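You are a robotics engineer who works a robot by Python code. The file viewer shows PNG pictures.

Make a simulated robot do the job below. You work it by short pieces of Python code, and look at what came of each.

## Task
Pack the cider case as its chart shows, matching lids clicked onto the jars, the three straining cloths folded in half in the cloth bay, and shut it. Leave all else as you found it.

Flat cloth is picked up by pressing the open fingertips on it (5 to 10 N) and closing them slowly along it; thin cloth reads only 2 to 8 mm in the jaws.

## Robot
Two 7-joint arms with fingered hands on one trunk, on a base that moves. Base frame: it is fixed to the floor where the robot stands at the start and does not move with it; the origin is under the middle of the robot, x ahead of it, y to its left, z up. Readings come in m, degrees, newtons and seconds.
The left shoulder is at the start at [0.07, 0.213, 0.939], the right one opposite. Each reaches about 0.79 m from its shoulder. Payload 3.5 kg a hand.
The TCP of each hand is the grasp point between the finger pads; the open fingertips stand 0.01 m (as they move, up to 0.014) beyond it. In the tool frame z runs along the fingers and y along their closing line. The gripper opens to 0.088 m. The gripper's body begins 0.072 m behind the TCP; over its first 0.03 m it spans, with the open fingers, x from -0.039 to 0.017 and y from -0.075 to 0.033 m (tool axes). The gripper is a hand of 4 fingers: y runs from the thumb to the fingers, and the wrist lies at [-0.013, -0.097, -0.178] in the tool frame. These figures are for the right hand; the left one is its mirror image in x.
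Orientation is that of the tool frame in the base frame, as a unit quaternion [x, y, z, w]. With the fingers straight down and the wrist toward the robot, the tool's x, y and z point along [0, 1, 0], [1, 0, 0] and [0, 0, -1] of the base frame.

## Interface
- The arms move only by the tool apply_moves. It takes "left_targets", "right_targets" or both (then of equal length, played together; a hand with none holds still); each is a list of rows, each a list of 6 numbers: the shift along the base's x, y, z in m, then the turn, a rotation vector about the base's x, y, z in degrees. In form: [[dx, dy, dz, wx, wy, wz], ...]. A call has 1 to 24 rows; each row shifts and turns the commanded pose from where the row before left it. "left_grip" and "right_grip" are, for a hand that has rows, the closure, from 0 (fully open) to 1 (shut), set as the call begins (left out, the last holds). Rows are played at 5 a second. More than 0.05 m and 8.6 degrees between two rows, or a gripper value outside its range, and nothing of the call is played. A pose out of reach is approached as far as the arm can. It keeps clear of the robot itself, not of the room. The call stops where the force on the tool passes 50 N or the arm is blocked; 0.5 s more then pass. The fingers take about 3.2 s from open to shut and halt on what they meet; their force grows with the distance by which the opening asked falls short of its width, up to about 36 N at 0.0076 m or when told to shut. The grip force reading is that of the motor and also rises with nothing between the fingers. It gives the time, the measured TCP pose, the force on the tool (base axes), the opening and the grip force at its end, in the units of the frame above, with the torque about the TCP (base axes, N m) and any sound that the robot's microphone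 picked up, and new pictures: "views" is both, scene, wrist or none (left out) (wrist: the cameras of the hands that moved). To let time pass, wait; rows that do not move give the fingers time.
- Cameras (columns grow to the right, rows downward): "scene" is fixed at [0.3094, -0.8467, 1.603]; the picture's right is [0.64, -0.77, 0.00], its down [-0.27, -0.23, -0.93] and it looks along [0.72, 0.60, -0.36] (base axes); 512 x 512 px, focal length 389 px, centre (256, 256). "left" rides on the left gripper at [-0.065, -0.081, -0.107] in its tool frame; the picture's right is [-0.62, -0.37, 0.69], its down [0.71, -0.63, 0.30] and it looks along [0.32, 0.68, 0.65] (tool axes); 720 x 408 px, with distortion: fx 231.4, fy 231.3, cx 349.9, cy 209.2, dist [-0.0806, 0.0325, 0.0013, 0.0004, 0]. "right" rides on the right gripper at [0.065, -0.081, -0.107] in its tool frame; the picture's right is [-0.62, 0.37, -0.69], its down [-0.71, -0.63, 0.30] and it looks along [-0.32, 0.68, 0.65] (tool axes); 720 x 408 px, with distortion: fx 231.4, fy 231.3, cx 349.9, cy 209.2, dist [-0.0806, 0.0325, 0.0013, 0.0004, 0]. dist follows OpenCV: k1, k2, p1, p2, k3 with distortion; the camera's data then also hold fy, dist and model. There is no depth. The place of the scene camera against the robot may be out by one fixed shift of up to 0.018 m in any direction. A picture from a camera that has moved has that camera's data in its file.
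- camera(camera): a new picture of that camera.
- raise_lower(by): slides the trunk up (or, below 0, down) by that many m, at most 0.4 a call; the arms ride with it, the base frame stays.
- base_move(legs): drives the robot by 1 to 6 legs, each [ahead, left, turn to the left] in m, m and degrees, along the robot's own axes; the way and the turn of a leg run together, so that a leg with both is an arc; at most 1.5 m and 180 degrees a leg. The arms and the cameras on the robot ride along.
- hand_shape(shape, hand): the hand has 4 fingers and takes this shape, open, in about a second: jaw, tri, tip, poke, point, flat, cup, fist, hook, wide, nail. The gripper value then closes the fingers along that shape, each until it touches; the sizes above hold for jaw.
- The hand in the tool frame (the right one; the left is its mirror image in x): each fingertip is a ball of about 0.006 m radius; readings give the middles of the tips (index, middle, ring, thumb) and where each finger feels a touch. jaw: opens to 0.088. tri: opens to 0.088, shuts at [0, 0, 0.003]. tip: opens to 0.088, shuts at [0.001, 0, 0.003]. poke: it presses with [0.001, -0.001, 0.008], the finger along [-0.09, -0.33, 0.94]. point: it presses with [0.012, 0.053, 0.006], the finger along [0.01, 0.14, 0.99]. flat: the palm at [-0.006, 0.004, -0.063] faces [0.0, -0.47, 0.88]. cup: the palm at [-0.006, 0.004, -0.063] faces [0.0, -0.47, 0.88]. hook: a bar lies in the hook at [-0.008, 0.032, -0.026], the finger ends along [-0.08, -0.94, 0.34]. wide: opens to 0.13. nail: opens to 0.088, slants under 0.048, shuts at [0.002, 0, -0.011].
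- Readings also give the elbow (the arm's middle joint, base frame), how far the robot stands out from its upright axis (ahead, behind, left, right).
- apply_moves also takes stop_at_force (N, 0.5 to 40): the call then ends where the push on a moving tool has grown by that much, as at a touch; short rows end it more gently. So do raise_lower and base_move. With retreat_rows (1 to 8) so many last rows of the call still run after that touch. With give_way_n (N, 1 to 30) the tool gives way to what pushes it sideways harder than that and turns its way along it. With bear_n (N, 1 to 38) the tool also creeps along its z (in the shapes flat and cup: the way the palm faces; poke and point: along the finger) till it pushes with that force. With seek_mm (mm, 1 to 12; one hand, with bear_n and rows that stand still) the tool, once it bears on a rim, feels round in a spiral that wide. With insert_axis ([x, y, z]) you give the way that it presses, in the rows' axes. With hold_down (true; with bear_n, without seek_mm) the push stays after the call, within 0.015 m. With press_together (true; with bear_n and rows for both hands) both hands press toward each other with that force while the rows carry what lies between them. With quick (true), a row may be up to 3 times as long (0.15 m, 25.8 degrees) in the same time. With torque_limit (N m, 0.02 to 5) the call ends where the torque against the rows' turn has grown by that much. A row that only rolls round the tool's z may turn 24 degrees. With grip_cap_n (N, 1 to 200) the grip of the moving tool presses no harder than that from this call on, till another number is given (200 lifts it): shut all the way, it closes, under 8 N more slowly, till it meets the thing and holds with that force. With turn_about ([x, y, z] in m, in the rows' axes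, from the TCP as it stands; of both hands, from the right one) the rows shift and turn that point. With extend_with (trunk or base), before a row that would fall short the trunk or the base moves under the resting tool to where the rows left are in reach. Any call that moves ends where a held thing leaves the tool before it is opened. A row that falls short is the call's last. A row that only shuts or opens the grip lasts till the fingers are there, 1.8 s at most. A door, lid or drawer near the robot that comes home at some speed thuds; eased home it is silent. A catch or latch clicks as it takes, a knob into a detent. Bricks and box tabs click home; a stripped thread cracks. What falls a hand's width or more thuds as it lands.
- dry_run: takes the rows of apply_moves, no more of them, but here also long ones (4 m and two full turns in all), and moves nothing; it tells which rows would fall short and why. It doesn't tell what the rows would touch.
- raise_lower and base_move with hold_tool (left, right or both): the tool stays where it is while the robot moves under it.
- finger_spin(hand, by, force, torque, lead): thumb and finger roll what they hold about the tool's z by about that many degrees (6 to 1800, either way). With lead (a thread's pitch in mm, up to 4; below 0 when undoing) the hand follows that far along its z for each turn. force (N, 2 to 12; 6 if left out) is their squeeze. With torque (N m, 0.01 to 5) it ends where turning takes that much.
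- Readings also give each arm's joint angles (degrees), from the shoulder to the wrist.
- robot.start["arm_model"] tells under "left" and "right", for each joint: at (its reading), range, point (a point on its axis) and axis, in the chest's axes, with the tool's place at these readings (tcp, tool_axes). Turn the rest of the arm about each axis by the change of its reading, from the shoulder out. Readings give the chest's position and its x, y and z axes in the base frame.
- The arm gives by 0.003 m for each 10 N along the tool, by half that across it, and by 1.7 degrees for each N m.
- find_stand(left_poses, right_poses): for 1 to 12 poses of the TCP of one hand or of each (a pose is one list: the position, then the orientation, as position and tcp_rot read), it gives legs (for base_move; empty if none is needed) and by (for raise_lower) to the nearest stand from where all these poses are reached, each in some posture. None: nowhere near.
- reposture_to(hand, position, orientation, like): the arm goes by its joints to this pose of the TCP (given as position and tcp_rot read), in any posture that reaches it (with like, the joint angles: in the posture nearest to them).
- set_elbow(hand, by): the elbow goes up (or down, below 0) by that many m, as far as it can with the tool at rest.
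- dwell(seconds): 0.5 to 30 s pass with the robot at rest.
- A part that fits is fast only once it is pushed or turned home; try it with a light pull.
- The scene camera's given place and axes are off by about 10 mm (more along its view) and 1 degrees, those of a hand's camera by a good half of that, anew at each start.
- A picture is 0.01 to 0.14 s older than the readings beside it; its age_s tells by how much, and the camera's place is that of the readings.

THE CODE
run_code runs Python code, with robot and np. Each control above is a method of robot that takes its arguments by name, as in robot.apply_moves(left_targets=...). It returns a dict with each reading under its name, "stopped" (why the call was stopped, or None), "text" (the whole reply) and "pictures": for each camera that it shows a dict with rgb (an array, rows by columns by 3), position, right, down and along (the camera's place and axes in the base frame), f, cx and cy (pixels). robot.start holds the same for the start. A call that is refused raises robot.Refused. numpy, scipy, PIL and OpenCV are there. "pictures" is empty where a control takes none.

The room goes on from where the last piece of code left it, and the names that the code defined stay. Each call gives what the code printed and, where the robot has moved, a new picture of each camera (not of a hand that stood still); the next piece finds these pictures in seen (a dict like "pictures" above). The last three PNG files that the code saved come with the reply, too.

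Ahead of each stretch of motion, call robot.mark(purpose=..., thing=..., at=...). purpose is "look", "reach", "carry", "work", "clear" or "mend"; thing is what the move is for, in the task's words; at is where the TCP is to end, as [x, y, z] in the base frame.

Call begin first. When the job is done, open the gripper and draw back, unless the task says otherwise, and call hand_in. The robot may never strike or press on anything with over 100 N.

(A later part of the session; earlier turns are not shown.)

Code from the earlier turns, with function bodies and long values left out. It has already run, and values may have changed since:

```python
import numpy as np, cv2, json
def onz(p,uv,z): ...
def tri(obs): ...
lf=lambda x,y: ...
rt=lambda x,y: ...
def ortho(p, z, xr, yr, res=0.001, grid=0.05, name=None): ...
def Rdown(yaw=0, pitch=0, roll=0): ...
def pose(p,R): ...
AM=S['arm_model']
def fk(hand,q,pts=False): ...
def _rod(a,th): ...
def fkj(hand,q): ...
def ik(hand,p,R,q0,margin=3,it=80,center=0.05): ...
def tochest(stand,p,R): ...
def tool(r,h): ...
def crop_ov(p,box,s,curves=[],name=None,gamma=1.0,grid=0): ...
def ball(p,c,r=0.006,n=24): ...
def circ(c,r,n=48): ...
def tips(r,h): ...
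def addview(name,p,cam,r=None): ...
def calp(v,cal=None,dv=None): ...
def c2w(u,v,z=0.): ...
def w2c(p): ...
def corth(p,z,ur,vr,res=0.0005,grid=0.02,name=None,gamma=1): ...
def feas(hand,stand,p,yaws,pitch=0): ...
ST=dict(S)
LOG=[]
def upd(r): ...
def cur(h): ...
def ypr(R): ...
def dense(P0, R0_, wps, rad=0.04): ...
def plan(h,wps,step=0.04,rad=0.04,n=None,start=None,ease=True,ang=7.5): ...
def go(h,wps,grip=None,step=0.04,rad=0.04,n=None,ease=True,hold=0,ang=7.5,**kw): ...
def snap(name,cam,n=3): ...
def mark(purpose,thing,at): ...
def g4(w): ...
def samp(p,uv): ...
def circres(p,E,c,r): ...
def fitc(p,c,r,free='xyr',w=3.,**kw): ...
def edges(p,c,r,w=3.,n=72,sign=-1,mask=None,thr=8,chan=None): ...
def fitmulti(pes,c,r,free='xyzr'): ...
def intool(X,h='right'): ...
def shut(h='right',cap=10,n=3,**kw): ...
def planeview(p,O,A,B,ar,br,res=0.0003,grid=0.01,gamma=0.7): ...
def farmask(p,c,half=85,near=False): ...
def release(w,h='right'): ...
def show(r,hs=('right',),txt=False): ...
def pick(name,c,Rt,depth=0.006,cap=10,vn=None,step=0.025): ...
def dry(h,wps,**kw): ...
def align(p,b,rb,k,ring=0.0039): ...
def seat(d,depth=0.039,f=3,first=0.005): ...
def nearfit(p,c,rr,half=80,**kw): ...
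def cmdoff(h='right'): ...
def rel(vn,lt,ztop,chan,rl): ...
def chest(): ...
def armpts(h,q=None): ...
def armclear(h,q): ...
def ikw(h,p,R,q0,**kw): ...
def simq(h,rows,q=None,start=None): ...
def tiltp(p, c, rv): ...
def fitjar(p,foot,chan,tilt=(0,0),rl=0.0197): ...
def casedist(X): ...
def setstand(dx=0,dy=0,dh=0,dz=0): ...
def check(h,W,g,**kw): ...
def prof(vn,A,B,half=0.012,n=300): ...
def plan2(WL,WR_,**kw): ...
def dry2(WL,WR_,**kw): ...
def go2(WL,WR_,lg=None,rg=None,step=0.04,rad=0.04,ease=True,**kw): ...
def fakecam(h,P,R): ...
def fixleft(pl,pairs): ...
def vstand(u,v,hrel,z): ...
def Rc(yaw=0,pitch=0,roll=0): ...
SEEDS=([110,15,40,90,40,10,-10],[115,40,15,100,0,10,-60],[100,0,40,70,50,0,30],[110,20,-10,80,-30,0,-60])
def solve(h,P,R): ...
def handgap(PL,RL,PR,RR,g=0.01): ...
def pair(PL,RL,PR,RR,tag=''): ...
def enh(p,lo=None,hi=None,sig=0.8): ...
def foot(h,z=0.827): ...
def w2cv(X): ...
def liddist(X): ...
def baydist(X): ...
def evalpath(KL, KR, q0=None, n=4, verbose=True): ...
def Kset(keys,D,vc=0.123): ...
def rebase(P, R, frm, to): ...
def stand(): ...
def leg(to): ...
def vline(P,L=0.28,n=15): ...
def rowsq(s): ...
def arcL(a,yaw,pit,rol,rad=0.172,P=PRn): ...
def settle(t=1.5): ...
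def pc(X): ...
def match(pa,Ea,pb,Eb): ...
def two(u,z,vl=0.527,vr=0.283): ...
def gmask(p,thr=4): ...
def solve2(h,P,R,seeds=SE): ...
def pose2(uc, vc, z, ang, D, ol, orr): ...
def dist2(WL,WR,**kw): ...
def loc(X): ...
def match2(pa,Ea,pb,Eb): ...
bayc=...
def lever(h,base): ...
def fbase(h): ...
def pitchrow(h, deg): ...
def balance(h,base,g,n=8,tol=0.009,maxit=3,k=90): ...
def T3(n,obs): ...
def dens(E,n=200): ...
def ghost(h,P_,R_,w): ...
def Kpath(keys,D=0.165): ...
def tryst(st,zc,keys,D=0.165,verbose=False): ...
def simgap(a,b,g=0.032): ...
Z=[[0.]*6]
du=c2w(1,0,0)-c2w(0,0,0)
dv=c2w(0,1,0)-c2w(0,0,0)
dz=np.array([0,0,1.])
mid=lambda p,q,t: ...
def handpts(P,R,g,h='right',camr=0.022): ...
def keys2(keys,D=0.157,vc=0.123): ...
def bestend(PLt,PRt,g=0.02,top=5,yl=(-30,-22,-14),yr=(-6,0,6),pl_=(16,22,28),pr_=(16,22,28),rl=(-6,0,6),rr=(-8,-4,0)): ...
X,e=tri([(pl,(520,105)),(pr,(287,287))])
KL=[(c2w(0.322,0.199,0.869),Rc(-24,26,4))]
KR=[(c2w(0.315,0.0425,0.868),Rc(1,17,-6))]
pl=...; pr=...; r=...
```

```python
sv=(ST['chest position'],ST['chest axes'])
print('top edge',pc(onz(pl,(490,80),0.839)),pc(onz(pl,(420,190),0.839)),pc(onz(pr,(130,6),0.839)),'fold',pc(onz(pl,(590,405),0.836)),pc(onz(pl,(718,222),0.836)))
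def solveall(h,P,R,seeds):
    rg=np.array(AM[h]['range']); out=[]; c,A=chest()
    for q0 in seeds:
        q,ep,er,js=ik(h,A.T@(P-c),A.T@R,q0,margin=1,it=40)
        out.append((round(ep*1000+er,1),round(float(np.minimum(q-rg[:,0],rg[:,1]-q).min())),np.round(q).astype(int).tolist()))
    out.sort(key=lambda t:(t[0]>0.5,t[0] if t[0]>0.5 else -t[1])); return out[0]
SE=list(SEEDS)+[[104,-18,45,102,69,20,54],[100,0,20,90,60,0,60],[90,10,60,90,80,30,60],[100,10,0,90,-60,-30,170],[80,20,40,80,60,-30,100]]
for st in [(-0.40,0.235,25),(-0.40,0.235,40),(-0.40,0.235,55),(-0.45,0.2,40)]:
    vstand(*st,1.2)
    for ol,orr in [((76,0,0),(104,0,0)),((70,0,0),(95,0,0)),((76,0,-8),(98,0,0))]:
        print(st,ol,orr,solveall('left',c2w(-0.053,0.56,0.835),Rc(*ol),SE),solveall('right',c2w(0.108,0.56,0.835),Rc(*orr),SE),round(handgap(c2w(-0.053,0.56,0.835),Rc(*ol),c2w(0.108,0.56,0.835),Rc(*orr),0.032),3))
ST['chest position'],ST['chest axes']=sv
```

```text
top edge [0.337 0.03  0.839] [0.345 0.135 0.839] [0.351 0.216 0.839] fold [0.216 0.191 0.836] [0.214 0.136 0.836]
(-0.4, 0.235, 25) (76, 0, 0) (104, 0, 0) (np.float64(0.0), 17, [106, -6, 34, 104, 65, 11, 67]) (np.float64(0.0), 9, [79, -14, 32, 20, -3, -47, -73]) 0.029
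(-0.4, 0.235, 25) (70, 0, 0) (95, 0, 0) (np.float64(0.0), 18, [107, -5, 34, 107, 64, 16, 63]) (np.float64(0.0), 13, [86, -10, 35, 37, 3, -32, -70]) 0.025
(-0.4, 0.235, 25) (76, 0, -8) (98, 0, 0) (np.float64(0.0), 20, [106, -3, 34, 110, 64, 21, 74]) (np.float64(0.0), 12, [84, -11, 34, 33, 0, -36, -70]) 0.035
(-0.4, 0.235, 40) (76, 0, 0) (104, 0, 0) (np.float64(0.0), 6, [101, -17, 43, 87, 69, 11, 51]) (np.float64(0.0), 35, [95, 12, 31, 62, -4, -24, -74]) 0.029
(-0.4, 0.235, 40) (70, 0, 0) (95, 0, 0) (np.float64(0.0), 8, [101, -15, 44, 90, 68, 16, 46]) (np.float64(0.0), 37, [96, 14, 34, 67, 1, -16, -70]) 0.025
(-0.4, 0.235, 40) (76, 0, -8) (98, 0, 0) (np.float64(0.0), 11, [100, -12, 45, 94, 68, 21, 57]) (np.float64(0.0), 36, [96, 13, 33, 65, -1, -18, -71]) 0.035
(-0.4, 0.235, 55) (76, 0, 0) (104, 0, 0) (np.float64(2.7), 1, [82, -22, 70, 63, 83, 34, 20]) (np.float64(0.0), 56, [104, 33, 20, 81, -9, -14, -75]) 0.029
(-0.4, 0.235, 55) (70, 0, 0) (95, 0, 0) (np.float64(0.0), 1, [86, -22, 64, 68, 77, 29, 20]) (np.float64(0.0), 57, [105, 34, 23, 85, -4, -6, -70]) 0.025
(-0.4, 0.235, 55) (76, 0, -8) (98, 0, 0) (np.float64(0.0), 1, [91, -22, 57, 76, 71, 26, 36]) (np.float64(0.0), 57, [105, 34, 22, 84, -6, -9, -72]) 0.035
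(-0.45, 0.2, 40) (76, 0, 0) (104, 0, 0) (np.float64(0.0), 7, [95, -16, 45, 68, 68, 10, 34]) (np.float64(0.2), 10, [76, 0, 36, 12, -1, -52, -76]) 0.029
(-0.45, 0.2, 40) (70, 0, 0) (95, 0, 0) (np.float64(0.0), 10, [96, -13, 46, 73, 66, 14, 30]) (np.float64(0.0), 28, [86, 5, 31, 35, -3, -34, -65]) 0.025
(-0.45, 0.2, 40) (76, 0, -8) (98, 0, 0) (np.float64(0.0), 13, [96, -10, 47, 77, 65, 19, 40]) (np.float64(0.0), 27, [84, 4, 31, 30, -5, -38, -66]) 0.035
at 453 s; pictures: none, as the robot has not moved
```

```python
SP=(-0.42,0.238,33)
def simdrive(to,n=6,qs=None,poses=None):
    sv=(ST['chest position'],ST['chest axes']); s0=stand(); out=[]
    qs=qs or {h:ST[h+'_joint angles'] for h in ('left','right')}; poses=poses or {h:cur(h) for h in ('left','right')}
    for t in np.linspace(0,1,n+1):
        s=tuple(s0[i]+(to[i]-s0[i])*t for i in range(3)); vstand(*s,sv[0][2]); row=[]
        for h in ('left','right'):
            js,_=armpts(h,qs[h]); seg=np.vstack([np.linspace(js[2],js[3],5),np.linspace(js[3],js[4],6),np.linspace(js[4],js[6],4)])
            X,r_=handpts(*rebase(*poses[h],s0,s),0.03,h); row+=[liddist(seg).min(),(liddist(X)-r_).min(),(baydist(X)-r_).min()]
        out.append(row)
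    ST['chest position'],ST['chest axes']=sv
    return np.array(out)
PL,RL_=cur('left'); PR,RR_=cur('right')
WL=[(c2w(0.312,0.197,0.91),Rc(-24,24,3)),(c2w(0.23,0.21,0.99),Rc(-14,10,0)),(c2w(0.11,0.225,1.04),Rc(10,0,-4))]
WR=[(c2w(0.305,0.048,0.91),Rc(1,16,-6)),(c2w(0.25,0.06,0.99),Rc(12,8,-4)),(c2w(0.195,0.085,1.04),Rc(35,0,0))]
print(evalpath([cur('left')]+WL,[cur('right')]+WR,n=4))
mark('clear','green straining cloth',WR[-1][0])
if dry2(WL,WR,step=0.035,rad=0.03):
    r=go2(WL,WR,step=0.035,rad=0.03); show(r,('left','right'))
    print(simdrive(SP))
    pl=snap('l125','left',2); pr=snap('r125','right',2)
    corth(pl,0.838,(0.15,0.39),(-0.02,0.27),res=0.0004,name='a.png'); corth(pr,0.838,(0.15,0.39),(-0.02,0.27),res=0.0004,name='b.png');
```

```text
0 [91, 14, 39, 64, 2, 29, -47] [87, -10, 25, 33, 16, 4, -27] [0.0, 37.275, 0.256, 0.162, 0.003, 0.0, 12.703, 0.061, 0.016, 0.006, 0.025]
1 [99, 17, 41, 73, 8, 28, -45] [97, -8, 28, 47, 19, 6, -25] [0.0, 40.077, 0.267, 0.171, 0.029, 0.0, 14.889, 0.079, 0.031, 0.026, 0.017]
2 [115, 22, 54, 93, 45, 23, -23] [117, 0, 31, 71, 16, -3, -29] [0.0, 39.447, 0.291, 0.192, 0.077, 0.0, 23.236, 0.097, 0.054, 0.087, 0.019]
3 [125, 18, 66, 112, 78, 10, 25] [126, 5, 31, 76, 6, -24, -43] [0.0, 6.377, 0.301, 0.195, 0.126, 0.0, 28.242, 0.11, 0.064, 0.138, 0.036]
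[ 0.     6.377  0.256  0.162  0.003  0.    12.703  0.061  0.016  0.006  0.017]
t 456.6 stopped: None | {}
  left [0.849 0.33  1.04 ] ypr [16.8  0.  -3.7] F [0.4, -0.3, -0.4] M [0.05, 0.0, 0.02] gap 0.0211 gf 0.1 q [130.9, 14.7, 57.8, 113.7, 69.9, 6.5, 27.0] {}
  right [0.95  0.202 1.04 ] ypr [41.8 -0.3  0. ] F [-0.3, -0.2, 0.1] M [0.04, -0.02, -0.01] gap 0.0209 gf 0.1 q [125.7, 5.6, 32.3, 76.0, 7.4, -24.2, -44.1] {}
[[0.303 0.194 0.126 0.115 0.066 0.136]
 [0.359 0.251 0.131 0.177 0.129 0.136]
 [0.414 0.308 0.162 0.215 0.199 0.125]
 [0.466 0.364 0.206 0.24  0.271 0.14 ]
 [0.514 0.418 0.255 0.255 0.343 0.188]
 [0.559 0.471 0.296 0.271 0.413 0.248]
 [0.602 0.522 0.333 0.287 0.482 0.312]]
at 457 s; pictures: scene, right, left, a.png, b.png
```

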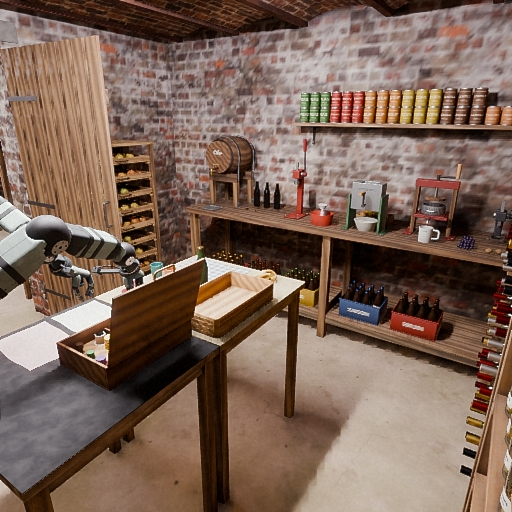

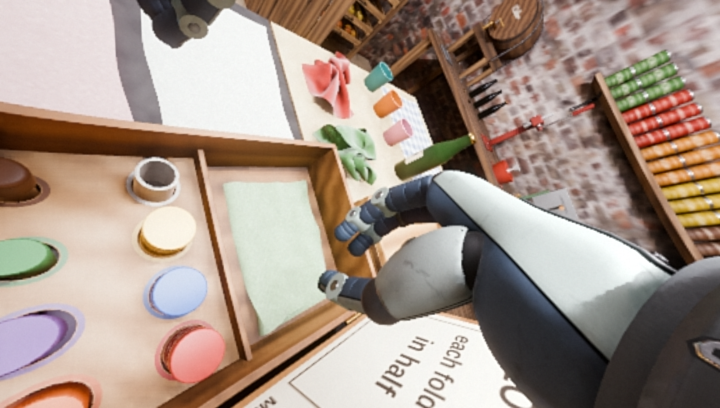

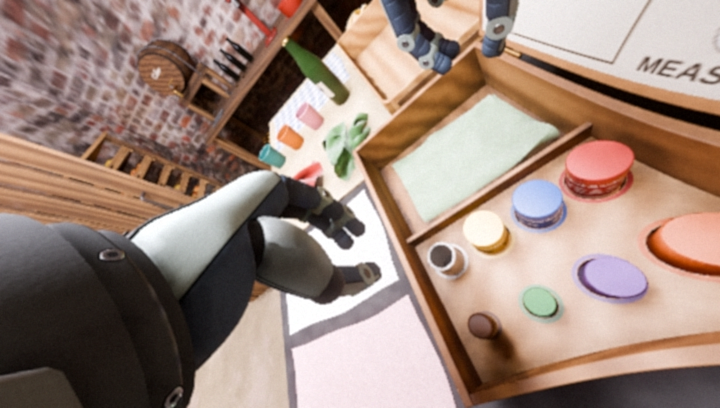

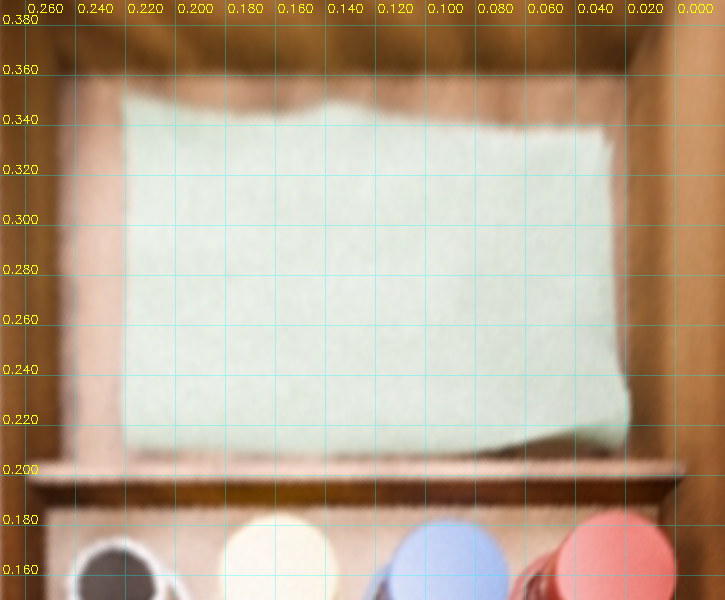

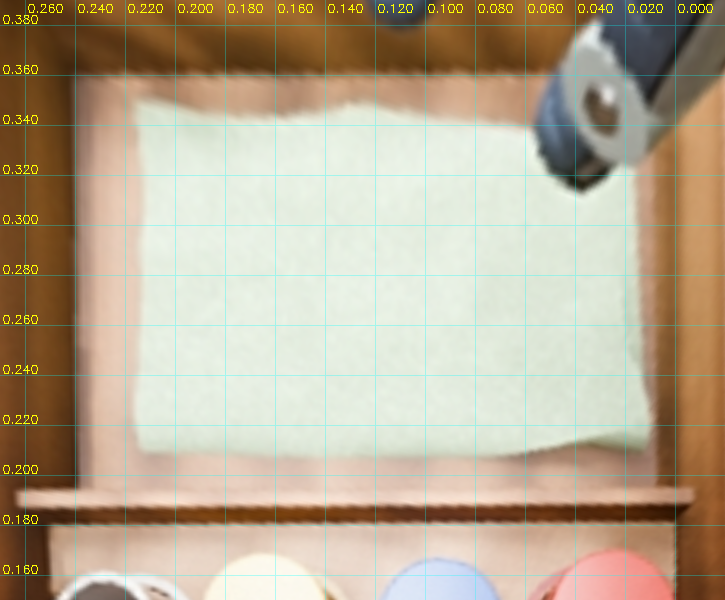

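```python
ps=snap('s125','scene',3)
corth(ps,0.828,(-0.12,0.39),(0.25,0.63),res=0.0006,name='c.png'); corth(pr,0.828,(-0.12,0.39),(0.25,0.63),res=0.0006,name='b.png'); corth(pl,0.828,(-0.12,0.39),(0.25,0.63),res=0.0006,name='a.png')
s0=stand()
for SPx in [(-0.42,0.238,33),(-0.42,0.238,28)]:
    a=(c2w(-0.053,0.56,0.835),Rc(74)); b=(c2w(0.108,0.56,0.835),Rc(102))
    a=rebase(*a,SPx,s0); b=rebase(*b,SPx,s0)
    print(SPx,dry2([(a[0]+[0,0,0.06],a[1]),a],[(b[0]+[0,0,0.06],b[1]),b]))
```

```text
(-0.42, 0.238, 33) True
(-0.42, 0.238, 28) True
at 457 s; pictures: scene, c.png, b.png, a.png
```

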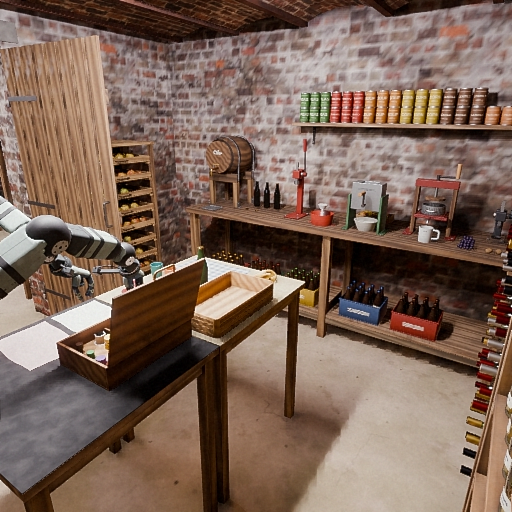

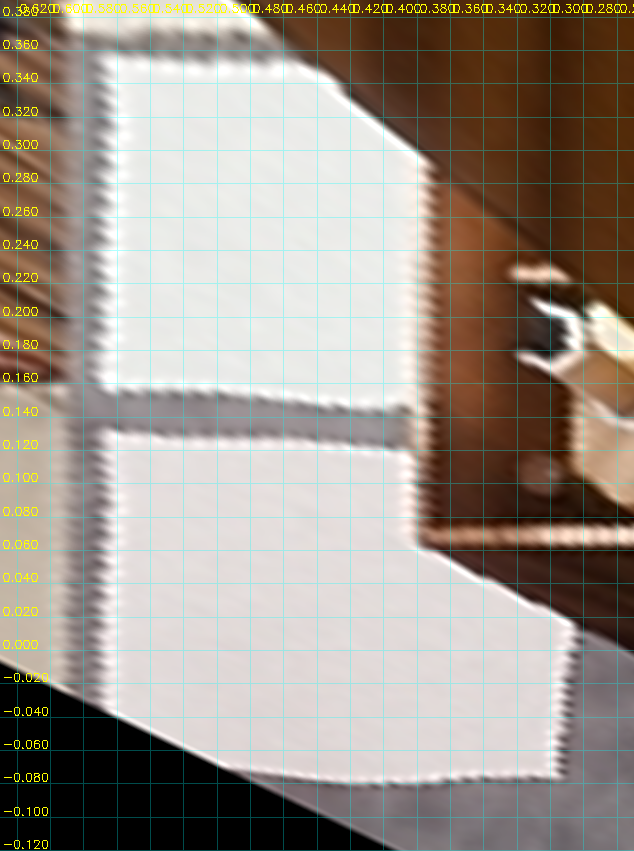

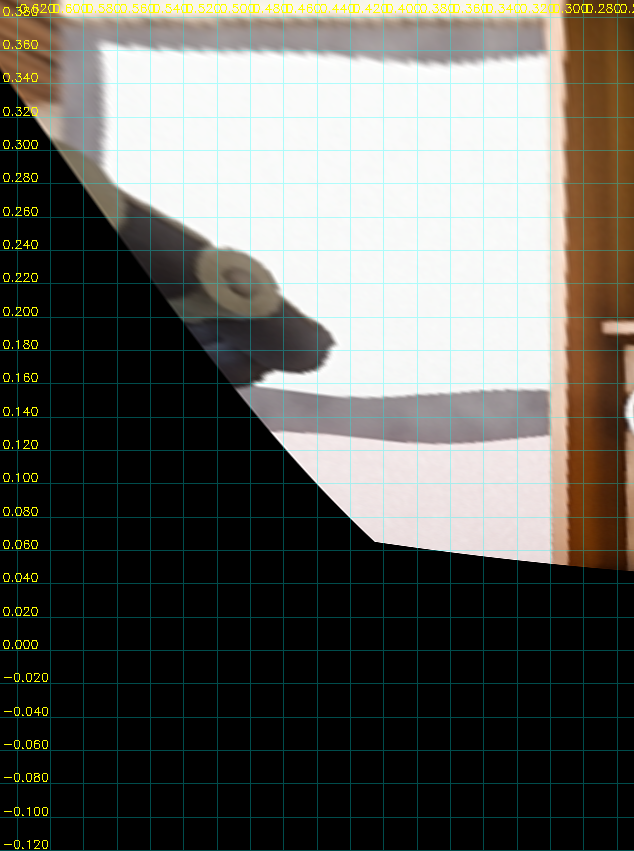

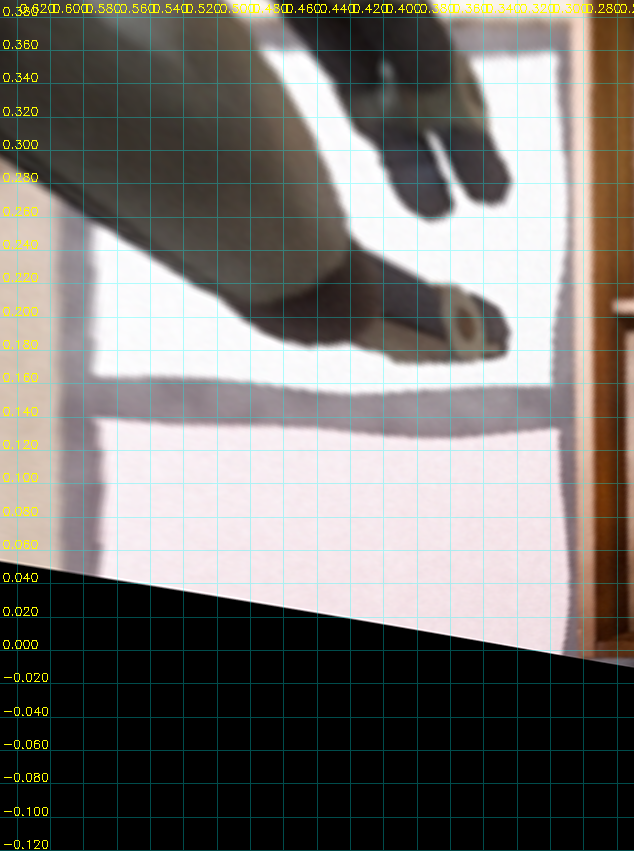

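```python
SP=(-0.42,0.238,30)
GLc=c2w(-0.046,0.556,0.835); GRc=c2w(0.112,0.557,0.835); RLc=Rc(75); RRc=Rc(103)
mark('reach','pink straining cloth',GRc)
r=upd(robot.base_move(legs=[leg(SP)])); show(r,('left','right')); print(stand(),pc(cur('left')[0]),pc(cur('right')[0]))
if not r['stopped']:
    WL=[(GLc+[0,0,0.09]-0.01*dv,Rc(72)),(GLc+[0,0,0.03],RLc)]; WR=[(GRc+[0,0,0.09]-0.015*dv,Rc(98)),(GRc+[0,0,0.03],RRc)]
    a,b=plan2(WL,WR,step=0.035); sg=simgap(a,b); print(sg.min(0))
    if sg.min(0)[0]>0.018 and dry2(WL,WR,step=0.035):
        r=go2(WL,WR,lg=g4(0.032),rg=g4(0.032),step=0.035); show(r,('left','right'))
        pl=snap('l126','left',2); pr=snap('r126','right',2)
        crop_ov(pl,(280,130,520,340),4,curves=foot('left'),name='a.png');crop_ov(pr,(180,130,420,340),4,curves=foot('right'),name='b.png');
```

```text
t 459.1 stopped: None | {}
  left [0.663 0.661 1.04 ] ypr [59.  -0.  -3.7] F [0.8, 0.0, -0.5] M [0.03, 0.07, 0.02] gap 0.0211 gf 0.0 q [130.9, 14.7, 57.8, 113.7, 69.9, 6.5, 26.9] {}
  right [0.824 0.633 1.04 ] ypr [84.2 -0.5  0.1] F [-0.5, -0.2, 0.0] M [0.02, -0.04, -0.03] gap 0.0209 gf 0.1 q [125.7, 5.7, 32.3, 76.1, 7.3, -24.2, -44.1] {}
(np.float64(-0.42023461842966076), np.float64(0.2373043730597426), 29.6) [-0.035  0.577  1.04 ] [0.121 0.53  1.04 ]
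[0.024 0.2   0.202 0.437 0.158]
t 461.6 stopped: None | {}
  left [0.654 0.64  0.865] ypr [81.7 -0.1  0.1] F [0.9, 0.2, -0.6] M [0.03, 0.08, 0.05] gap 0.0312 gf 0.0 q [109.3, -10.0, 41.8, 97.5, 68.7, 6.4, 58.4] {}
  right [0.811 0.66  0.865] ypr [109.6   0.    0.1] F [-0.4, -0.1, 0.1] M [0.01, -0.04, -0.02] gap 0.0319 gf 0.0 q [93.8, -1.8, 27.3, 45.0, -9.8, -36.2, -65.5] {}
at 462 s; pictures: scene, right, left, a.png, b.png
```

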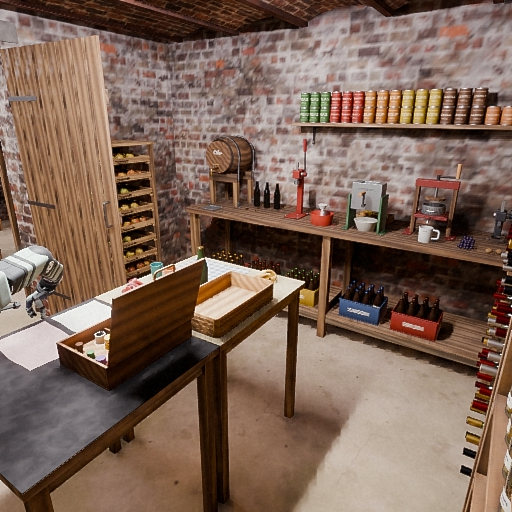

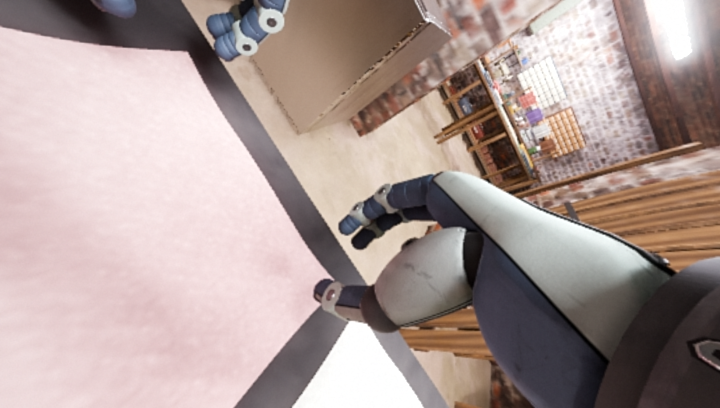

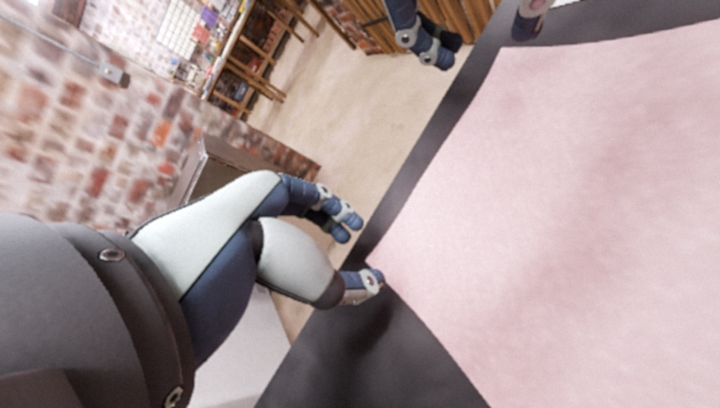

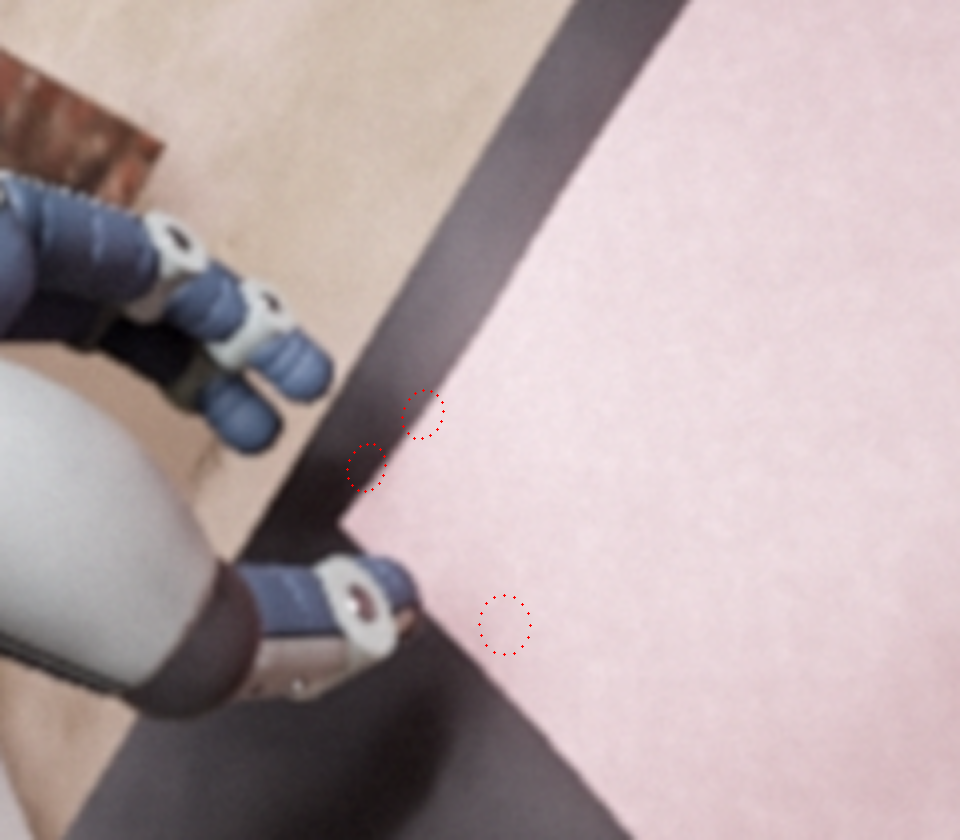

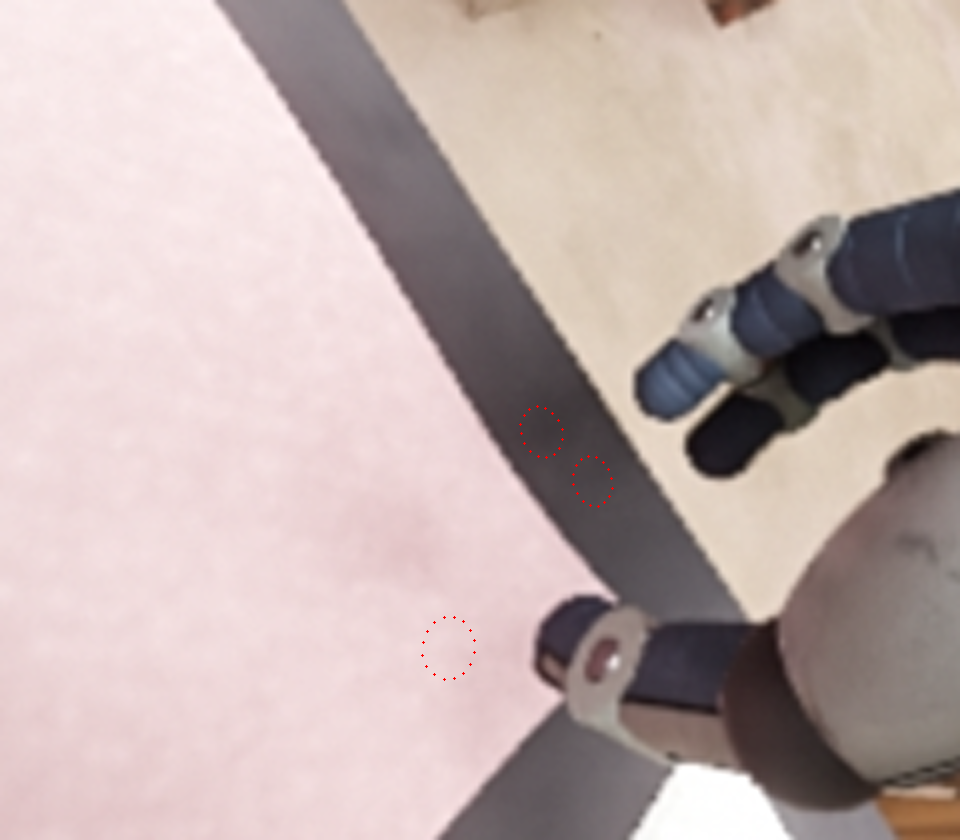

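```python
print('L corner',pc(onz(pl,(364.5,260.5),0.827)),'edge',pc(onz(pl,(390,226),0.827)),'side',pc(onz(pl,(400,298),0.827)),pc(onz(pl,(420,318),0.827)))
print('R edge',pc(onz(pr,(307,246),0.827)),pc(onz(pr,(330,275),0.827)),'side',pc(onz(pr,(318,308),0.827)),pc(onz(pr,(296,333),0.827)))
print('R sees L corner',pc(onz(pr,(188,52),0.827)),'L sees R corner',pc(onz(pl,(501,47),0.827)))
print([pc(t) for t in tips(ST,'left')]); print([pc(t) for t in tips(ST,'right')])
```

```text
L corner [-0.061  0.578  0.827] edge [-0.025  0.575  0.827] side [-0.062  0.534  0.827] [-0.061  0.515  0.827]
R edge [0.1   0.566 0.827] [0.13  0.569 0.827] side [0.139 0.544 0.827] [0.138 0.522 0.827]
R sees L corner [-0.058  0.574  0.827] L sees R corner [0.132 0.574 0.827]
[array([-0.032,  0.575,  0.862]), array([-0.049,  0.58 ,  0.862]), array([-0.068,  0.556,  0.911]), array([-0.053,  0.535,  0.863])]
[array([0.099, 0.577, 0.862]), array([0.114, 0.581, 0.862]), array([0.134, 0.556, 0.912]), array([0.116, 0.536, 0.863])]
at 462 s; pictures: none, as the robot has not moved
```

```python
GLc=c2w(-0.041,0.563,0.838); GRc=c2w(0.118,0.554,0.838); RLc=Rc(75,-1.3); RRc=Rc(103,-1.1)
r=go2([(GLc,RLc)],[(GRc,RRc)],step=0.012,ease=False)
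bL=fbase('left'); bR=fbase('right')
mark('work','pink straining cloth',GRc-[0,0,0.005])
r=upd(robot.apply_moves(left_targets=Z*5,right_targets=Z*5,bear_n=8)); show(r,('left','right'))
print(lever('left',bL),lever('right',bR))
pl=snap('l127','left',2); pr=snap('r127','right',2)
crop_ov(pl,(280,170,460,330),5,name='a.png');crop_ov(pr,(250,170,430,330),5,name='b.png');
```

```text
t 464.4 stopped: None | {}
  left [0.659 0.647 0.834] ypr [81.7 -0.6 -0.3] F [1.8, 0.2, 10.6] M [0.07, 0.12, 0.0] gap 0.0293 gf 0.1 q [104.2, -10.5, 38.3, 91.7, 65.4, 8.5, 55.8] {'left_mean force': [0.93, 0.11, 6.07], 'left_touch': [[-0.0091, 0.0231, 0.0102], [0.0115, 0.0218, 0.0096], None, None]}
  right [0.817 0.658 0.834] ypr [110.2  -0.8  -0.3] F [-1.4, -1.0, 9.3] M [-0.05, -0.01, 0.03] gap 0.0302 gf 0.0 q [85.0, -4.4, 26.8, 31.7, -9.9, -41.2, -67.1] {'right_mean force': [-0.74, -0.77, 5.56], 'right_touch': [[0.0097, 0.0219, 0.0096], None, None, None]}
(np.float64(11.397421393844409), np.float64(0.0023692179293487493)) (np.float64(9.099701681694368), np.float64(-0.005497281532350693))
at 464 s; pictures: scene, right, left, a.png, b.png
```

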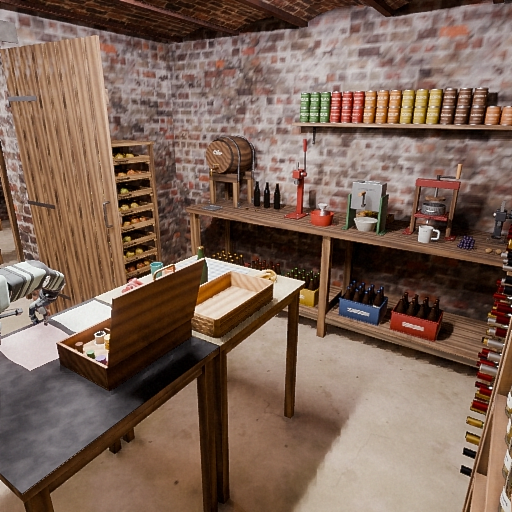

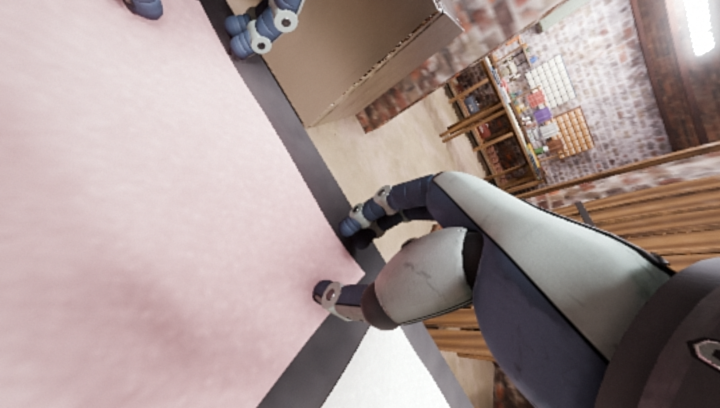

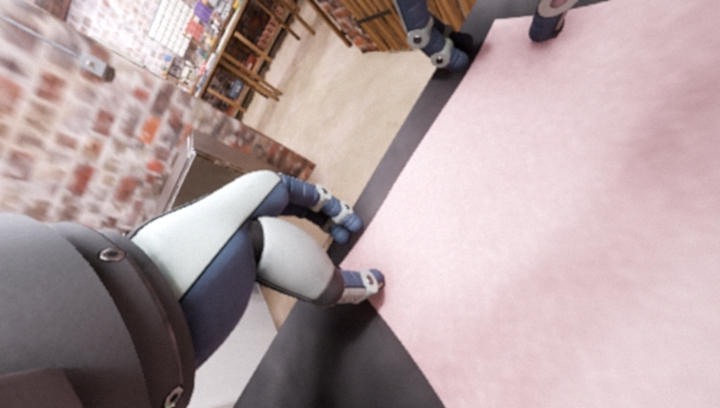

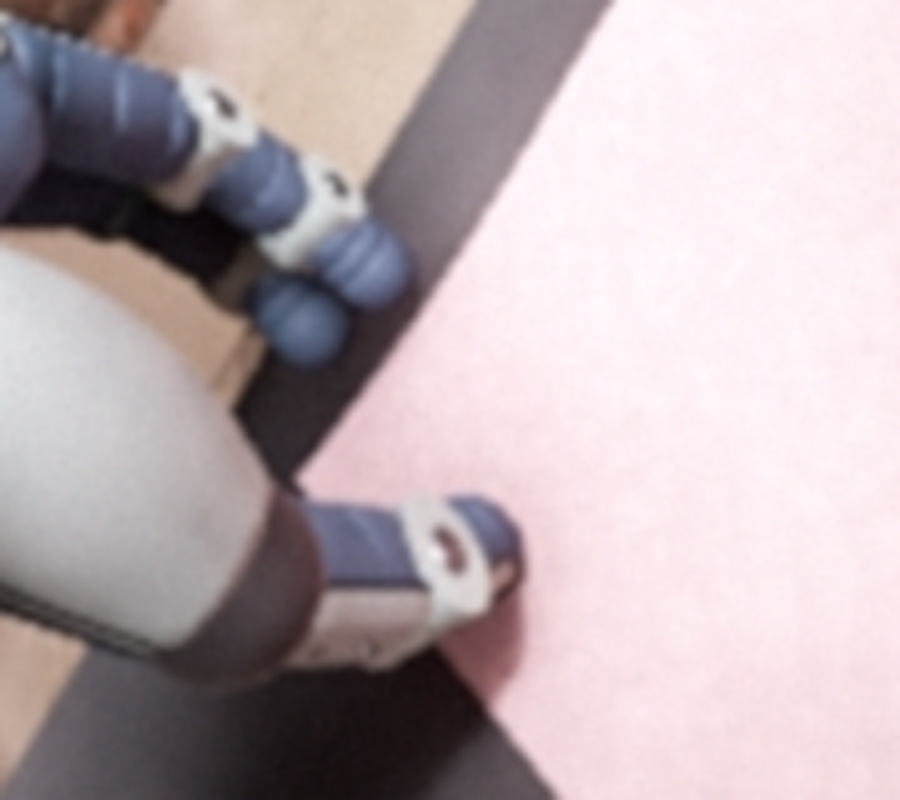

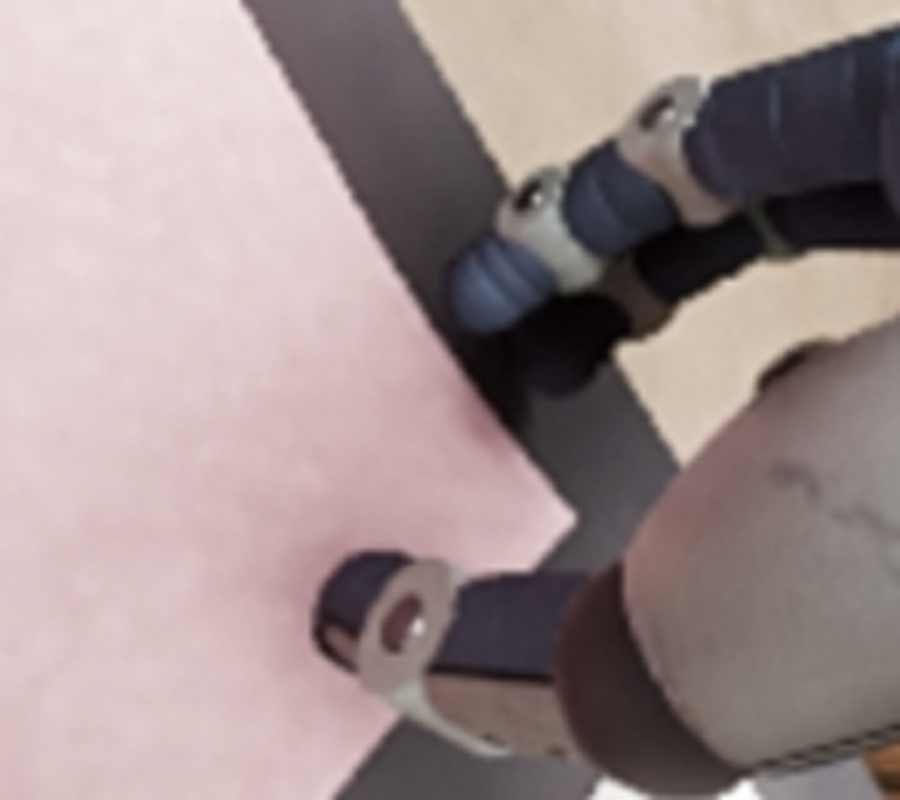

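```python
r=upd(robot.apply_moves(left_targets=Z*9,right_targets=Z*9,left_grip=1.0,right_grip=1.0,grip_cap_n=15,bear_n=8)); show(r,('left','right'))
print(np.round(ST['left_fingertips'],4),np.round(ST['right_fingertips'],4))
pl=snap('l128','left',1); pr=snap('r128','right',1)
crop_ov(pl,(280,170,460,330),5,name='a.png');crop_ov(pr,(250,170,430,330),5,name='b.png');
if ST['left_finger_force']>10 and ST['right_finger_force']>10:
    PL,RL_=cur('left'); PR,RR_=cur('right')
    mark('carry','pink straining cloth',c2w(0.10,0.45,1.19))
    r=go2([(PL+0.02*dz,RL_),(PL+0.07*dz-0.012*dv+0.001*du,RL_)],[(PR+0.02*dz,RR_),(PR+0.07*dz-0.012*dv-0.001*du,RR_)],step=0.014); show(r,('left','right'))
    print(np.round(ST['left_fingertips'],4),np.round(ST['right_fingertips'],4))
```

```text
t 467.1 stopped: stopped in row 1 (left hand): the held thing left the tool; the commanded pose is now the measured one | {}
  left [0.661 0.648 0.833] ypr [82.  -0.9 -0.4] F [2.0, -0.9, 1.9] M [0.0, 0.04, 0.03] gap 0.0 gf 15.1 q [104.2, -10.4, 38.4, 91.8, 65.3, 8.4, 56.1] {}
  right [0.818 0.657 0.833] ypr [110.   -1.1  -0. ] F [-0.9, -1.1, 3.1] M [-0.03, -0.05, -0.02] gap 0.0015 gf 14.9 q [85.8, -4.0, 26.7, 33.1, -10.0, -40.7, -66.9] {}
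[[-0.007 -0.003  0.002]
 [ 0.009 -0.007  0.   ]
 [ 0.021 -0.006 -0.053]
 [-0.    -0.006  0.   ]] [[ 0.004 -0.003  0.002]
 [-0.009 -0.001  0.003]
 [-0.021 -0.006 -0.052]
 [-0.001 -0.015  0.002]]
t 469.7 stopped: None | {}
  left [0.662 0.636 0.901] ypr [82.1 -0.8 -0.3] F [0.9, 0.1, -0.9] M [0.05, 0.09, 0.05] gap 0.0 gf 2.8 q [114.9, -9.1, 44.6, 99.0, 69.4, 1.9, 57.1] {}
  right [0.82  0.644 0.903] ypr [110.   -0.8   0. ] F [-0.5, -0.1, 0.1] M [0.0, -0.06, -0.02] gap 0.0 gf 15.6 q [101.5, 0.8, 25.7, 53.0, -10.9, -36.5, -64.1] {}
[[-0.007  0.001  0.004]
 [ 0.008  0.001  0.004]
 [ 0.021 -0.006 -0.048]
 [-0.    -0.003  0.001]] [[ 0.007 -0.003  0.002]
 [-0.009 -0.002  0.003]
 [-0.021 -0.004 -0.055]
 [-0.001 -0.015  0.003]]
at 470 s; pictures: scene, right, left, a.png, b.png
```

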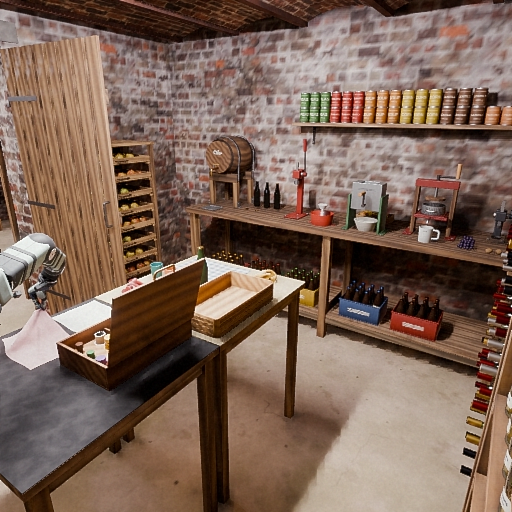

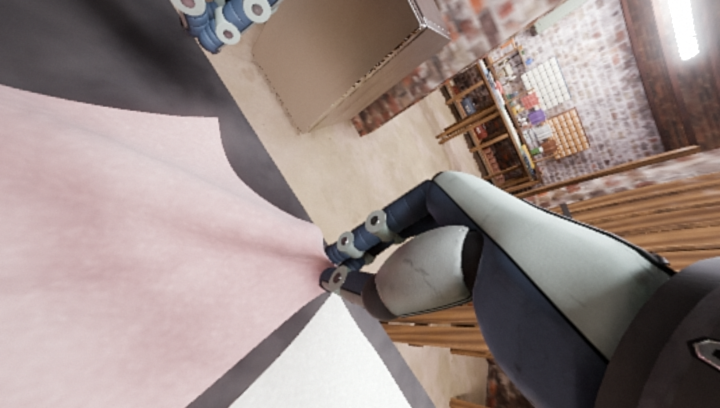

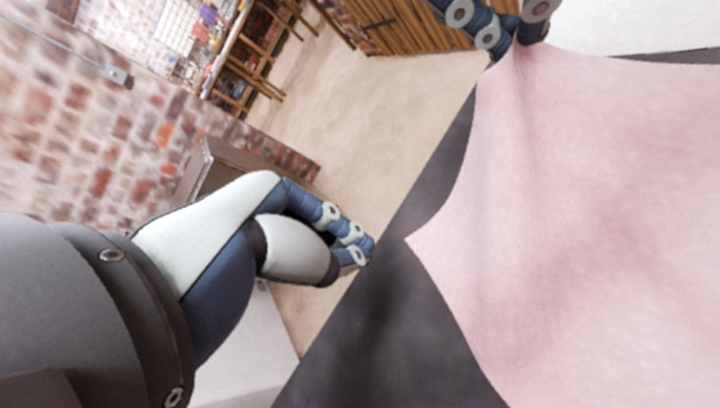

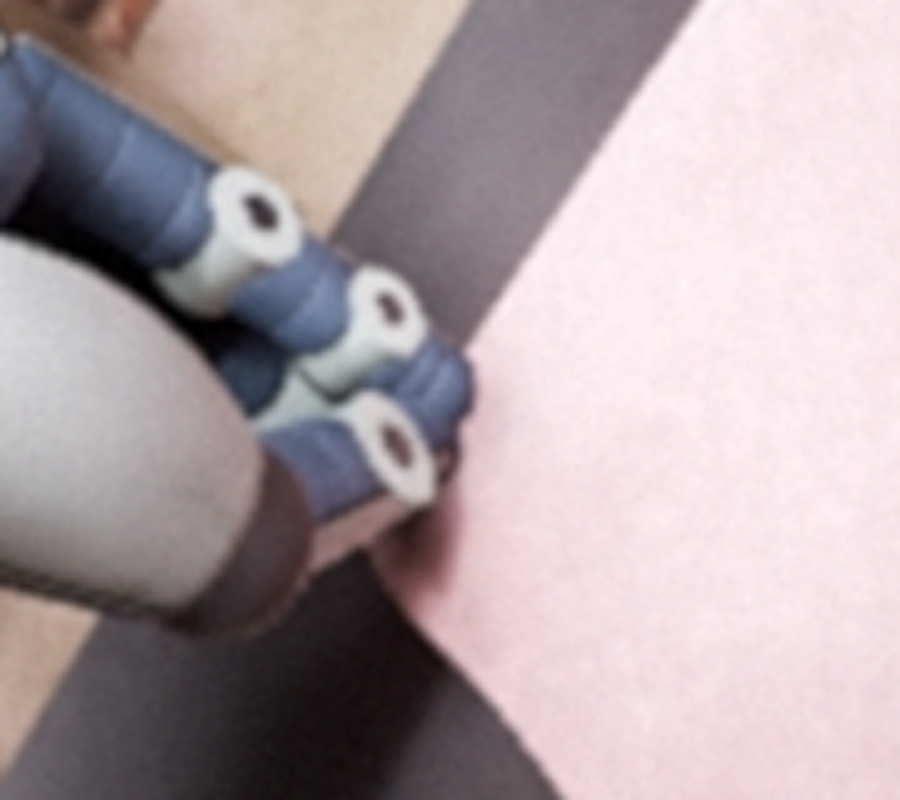

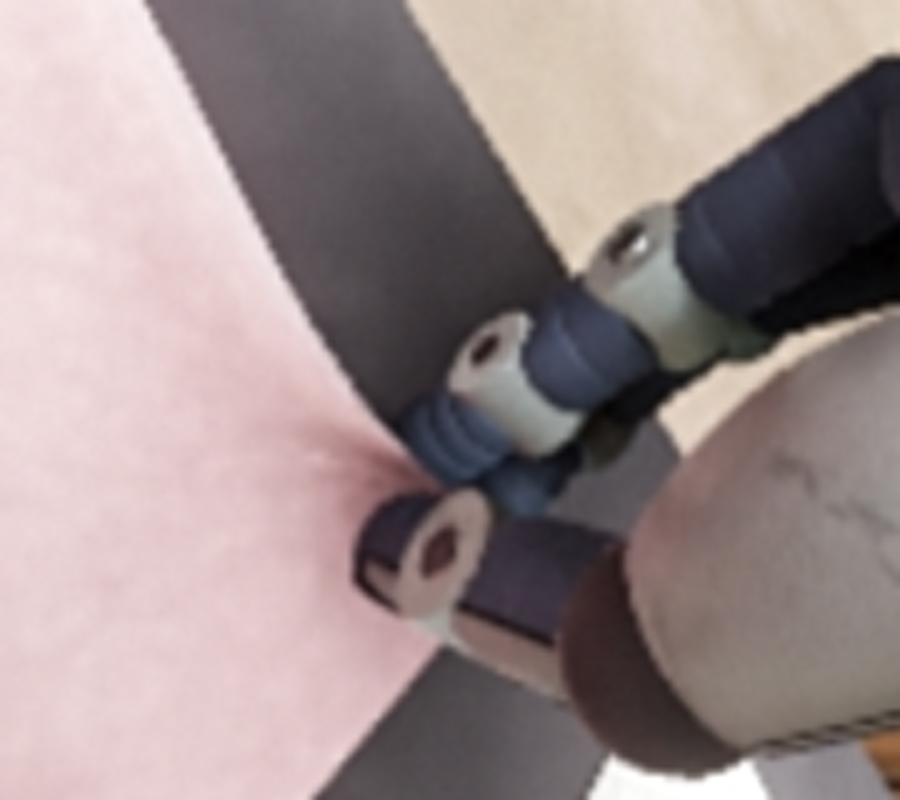

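```python
pl=snap('l129','left',2); pr=snap('r129','right',2)
X,e=tri([(pl,(404,239)),(pr,(218,118))]); print(pc(X),e)
for uv in [(404,239),(420,228),(435,213),(447,197)]: print('edge',uv,pc(onz(pl,uv,0.827)))
for uv in [(420,259),(440,288),(460,325)]: print('side',uv,pc(onz(pl,uv,0.827)))
for uv in [(218,118),(219,135),(224,155),(240,180)]: print('R edge',uv,pc(onz(pr,uv,0.827)))
print(pc(cur('left')[0]),pc(cur('right')[0]))
crop_ov(pl,(360,120,540,340),4,name='a.png',grid=20);
for k in LOG[-4:]: print(k['time'],k['stopped'])
```

```text
[-0.026  0.578  0.817] [[1.7, 1.1], [2.0, -0.9]]
edge (404, 239) [-0.024  0.574  0.827]
edge (420, 228) [-0.008  0.567  0.827]
edge (435, 213) [0.011 0.562 0.827]
edge (447, 197) [0.028 0.561 0.827]
side (420, 259) [-0.03   0.55   0.827]
side (440, 288) [-0.038  0.523  0.827]
side (460, 325) [-0.049  0.496  0.827]
R edge (218, 118) [-0.02   0.57   0.827]
R edge (219, 135) [-0.006  0.562  0.827]
R edge (224, 155) [0.012 0.555 0.827]
R edge (240, 180) [0.035 0.555 0.827]
[-0.039  0.551  0.902] [0.118 0.541 0.903]
462.9 None
464.4 None
467.1 stopped in row 1 (left hand): the held thing left the tool; the commanded pose is now the measured one
469.7 None
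at 470 s; pictures: a.png
```

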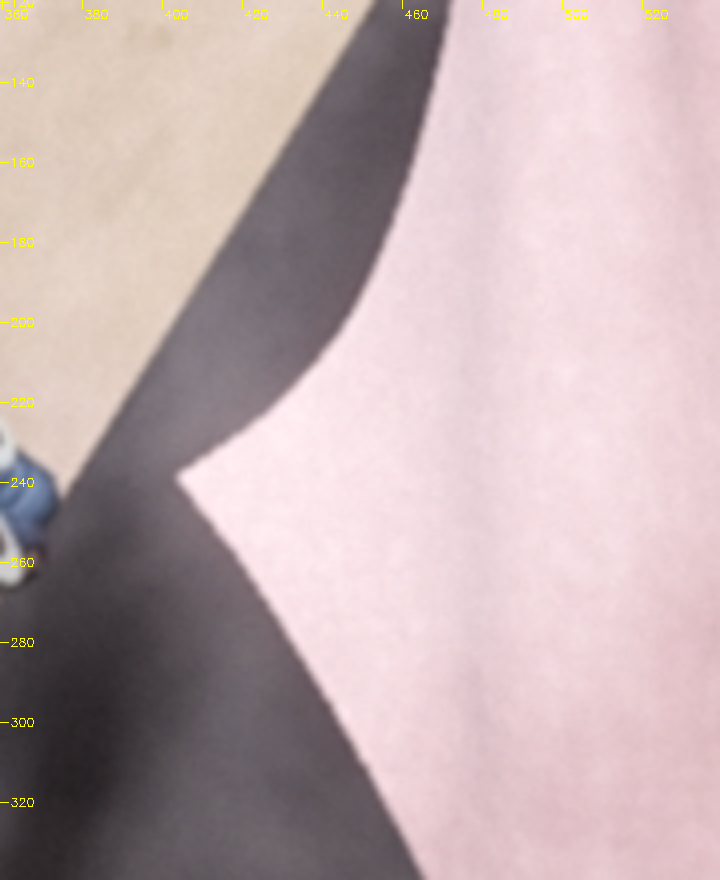

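```python
GLc=c2w(-0.007,0.549,0.838); RLc=Rc(64,-0.7)
print(handgap(GLc,RLc,*cur('right'),g=0.038))
mark('mend','pink straining cloth',GLc)
r=go('left',[(GLc+[0,0,0.035],RLc),(GLc,RLc)],grip=g4(0.038),step=0.011,rad=0.02); show(r,('left',))
bL=fbase('left')
r=upd(robot.apply_moves(left_targets=Z*5,bear_n=8)); show(r,('left','right'))
print(lever('left',bL))
pl=snap('l130','left',2); pr=snap('r130','right',2)
crop_ov(pl,(280,170,460,330),5,name='a.png');crop_ov(pr,(100,20,300,200),5,name='b.png');
```

```text
0.04199720372026949
t 471.7 stopped: None | {}
  left [0.695 0.638 0.838] ypr [70.9 -0.6  0. ] F [1.2, -0.1, -0.6] M [0.06, 0.13, 0.07] gap 0.037 gf 0.1 q [105.5, -12.7, 37.3, 88.7, 60.0, 10.0, 45.1] {}
t 473.1 stopped: None | {}
  left [0.694 0.638 0.834] ypr [71.  -0.2 -0.2] F [-0.1, 0.0, 9.8] M [0.1, 0.04, 0.06] gap 0.0385 gf 0.0 q [104.5, -13.0, 36.8, 87.9, 59.8, 10.5, 45.2] {'left_mean force': [0.56, 0.02, 5.89], 'left_touch': [[-0.0104, 0.0259, 0.0106], [0.0093, 0.0243, 0.011], None, None]}
  right [0.819 0.644 0.903] ypr [110.   -0.8   0. ] F [-0.3, -0.1, -0.1] M [0.02, -0.01, -0.01] gap 0.0 gf 15.3 q [101.3, 0.7, 25.7, 52.6, -10.9, -36.6, -64.1] {'right_mean force': [-0.45, -0.06, 0.09]}
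(np.float64(10.402030165314892), np.float64(0.006767109468420313))
at 473 s; pictures: scene, left, a.png, b.png
```

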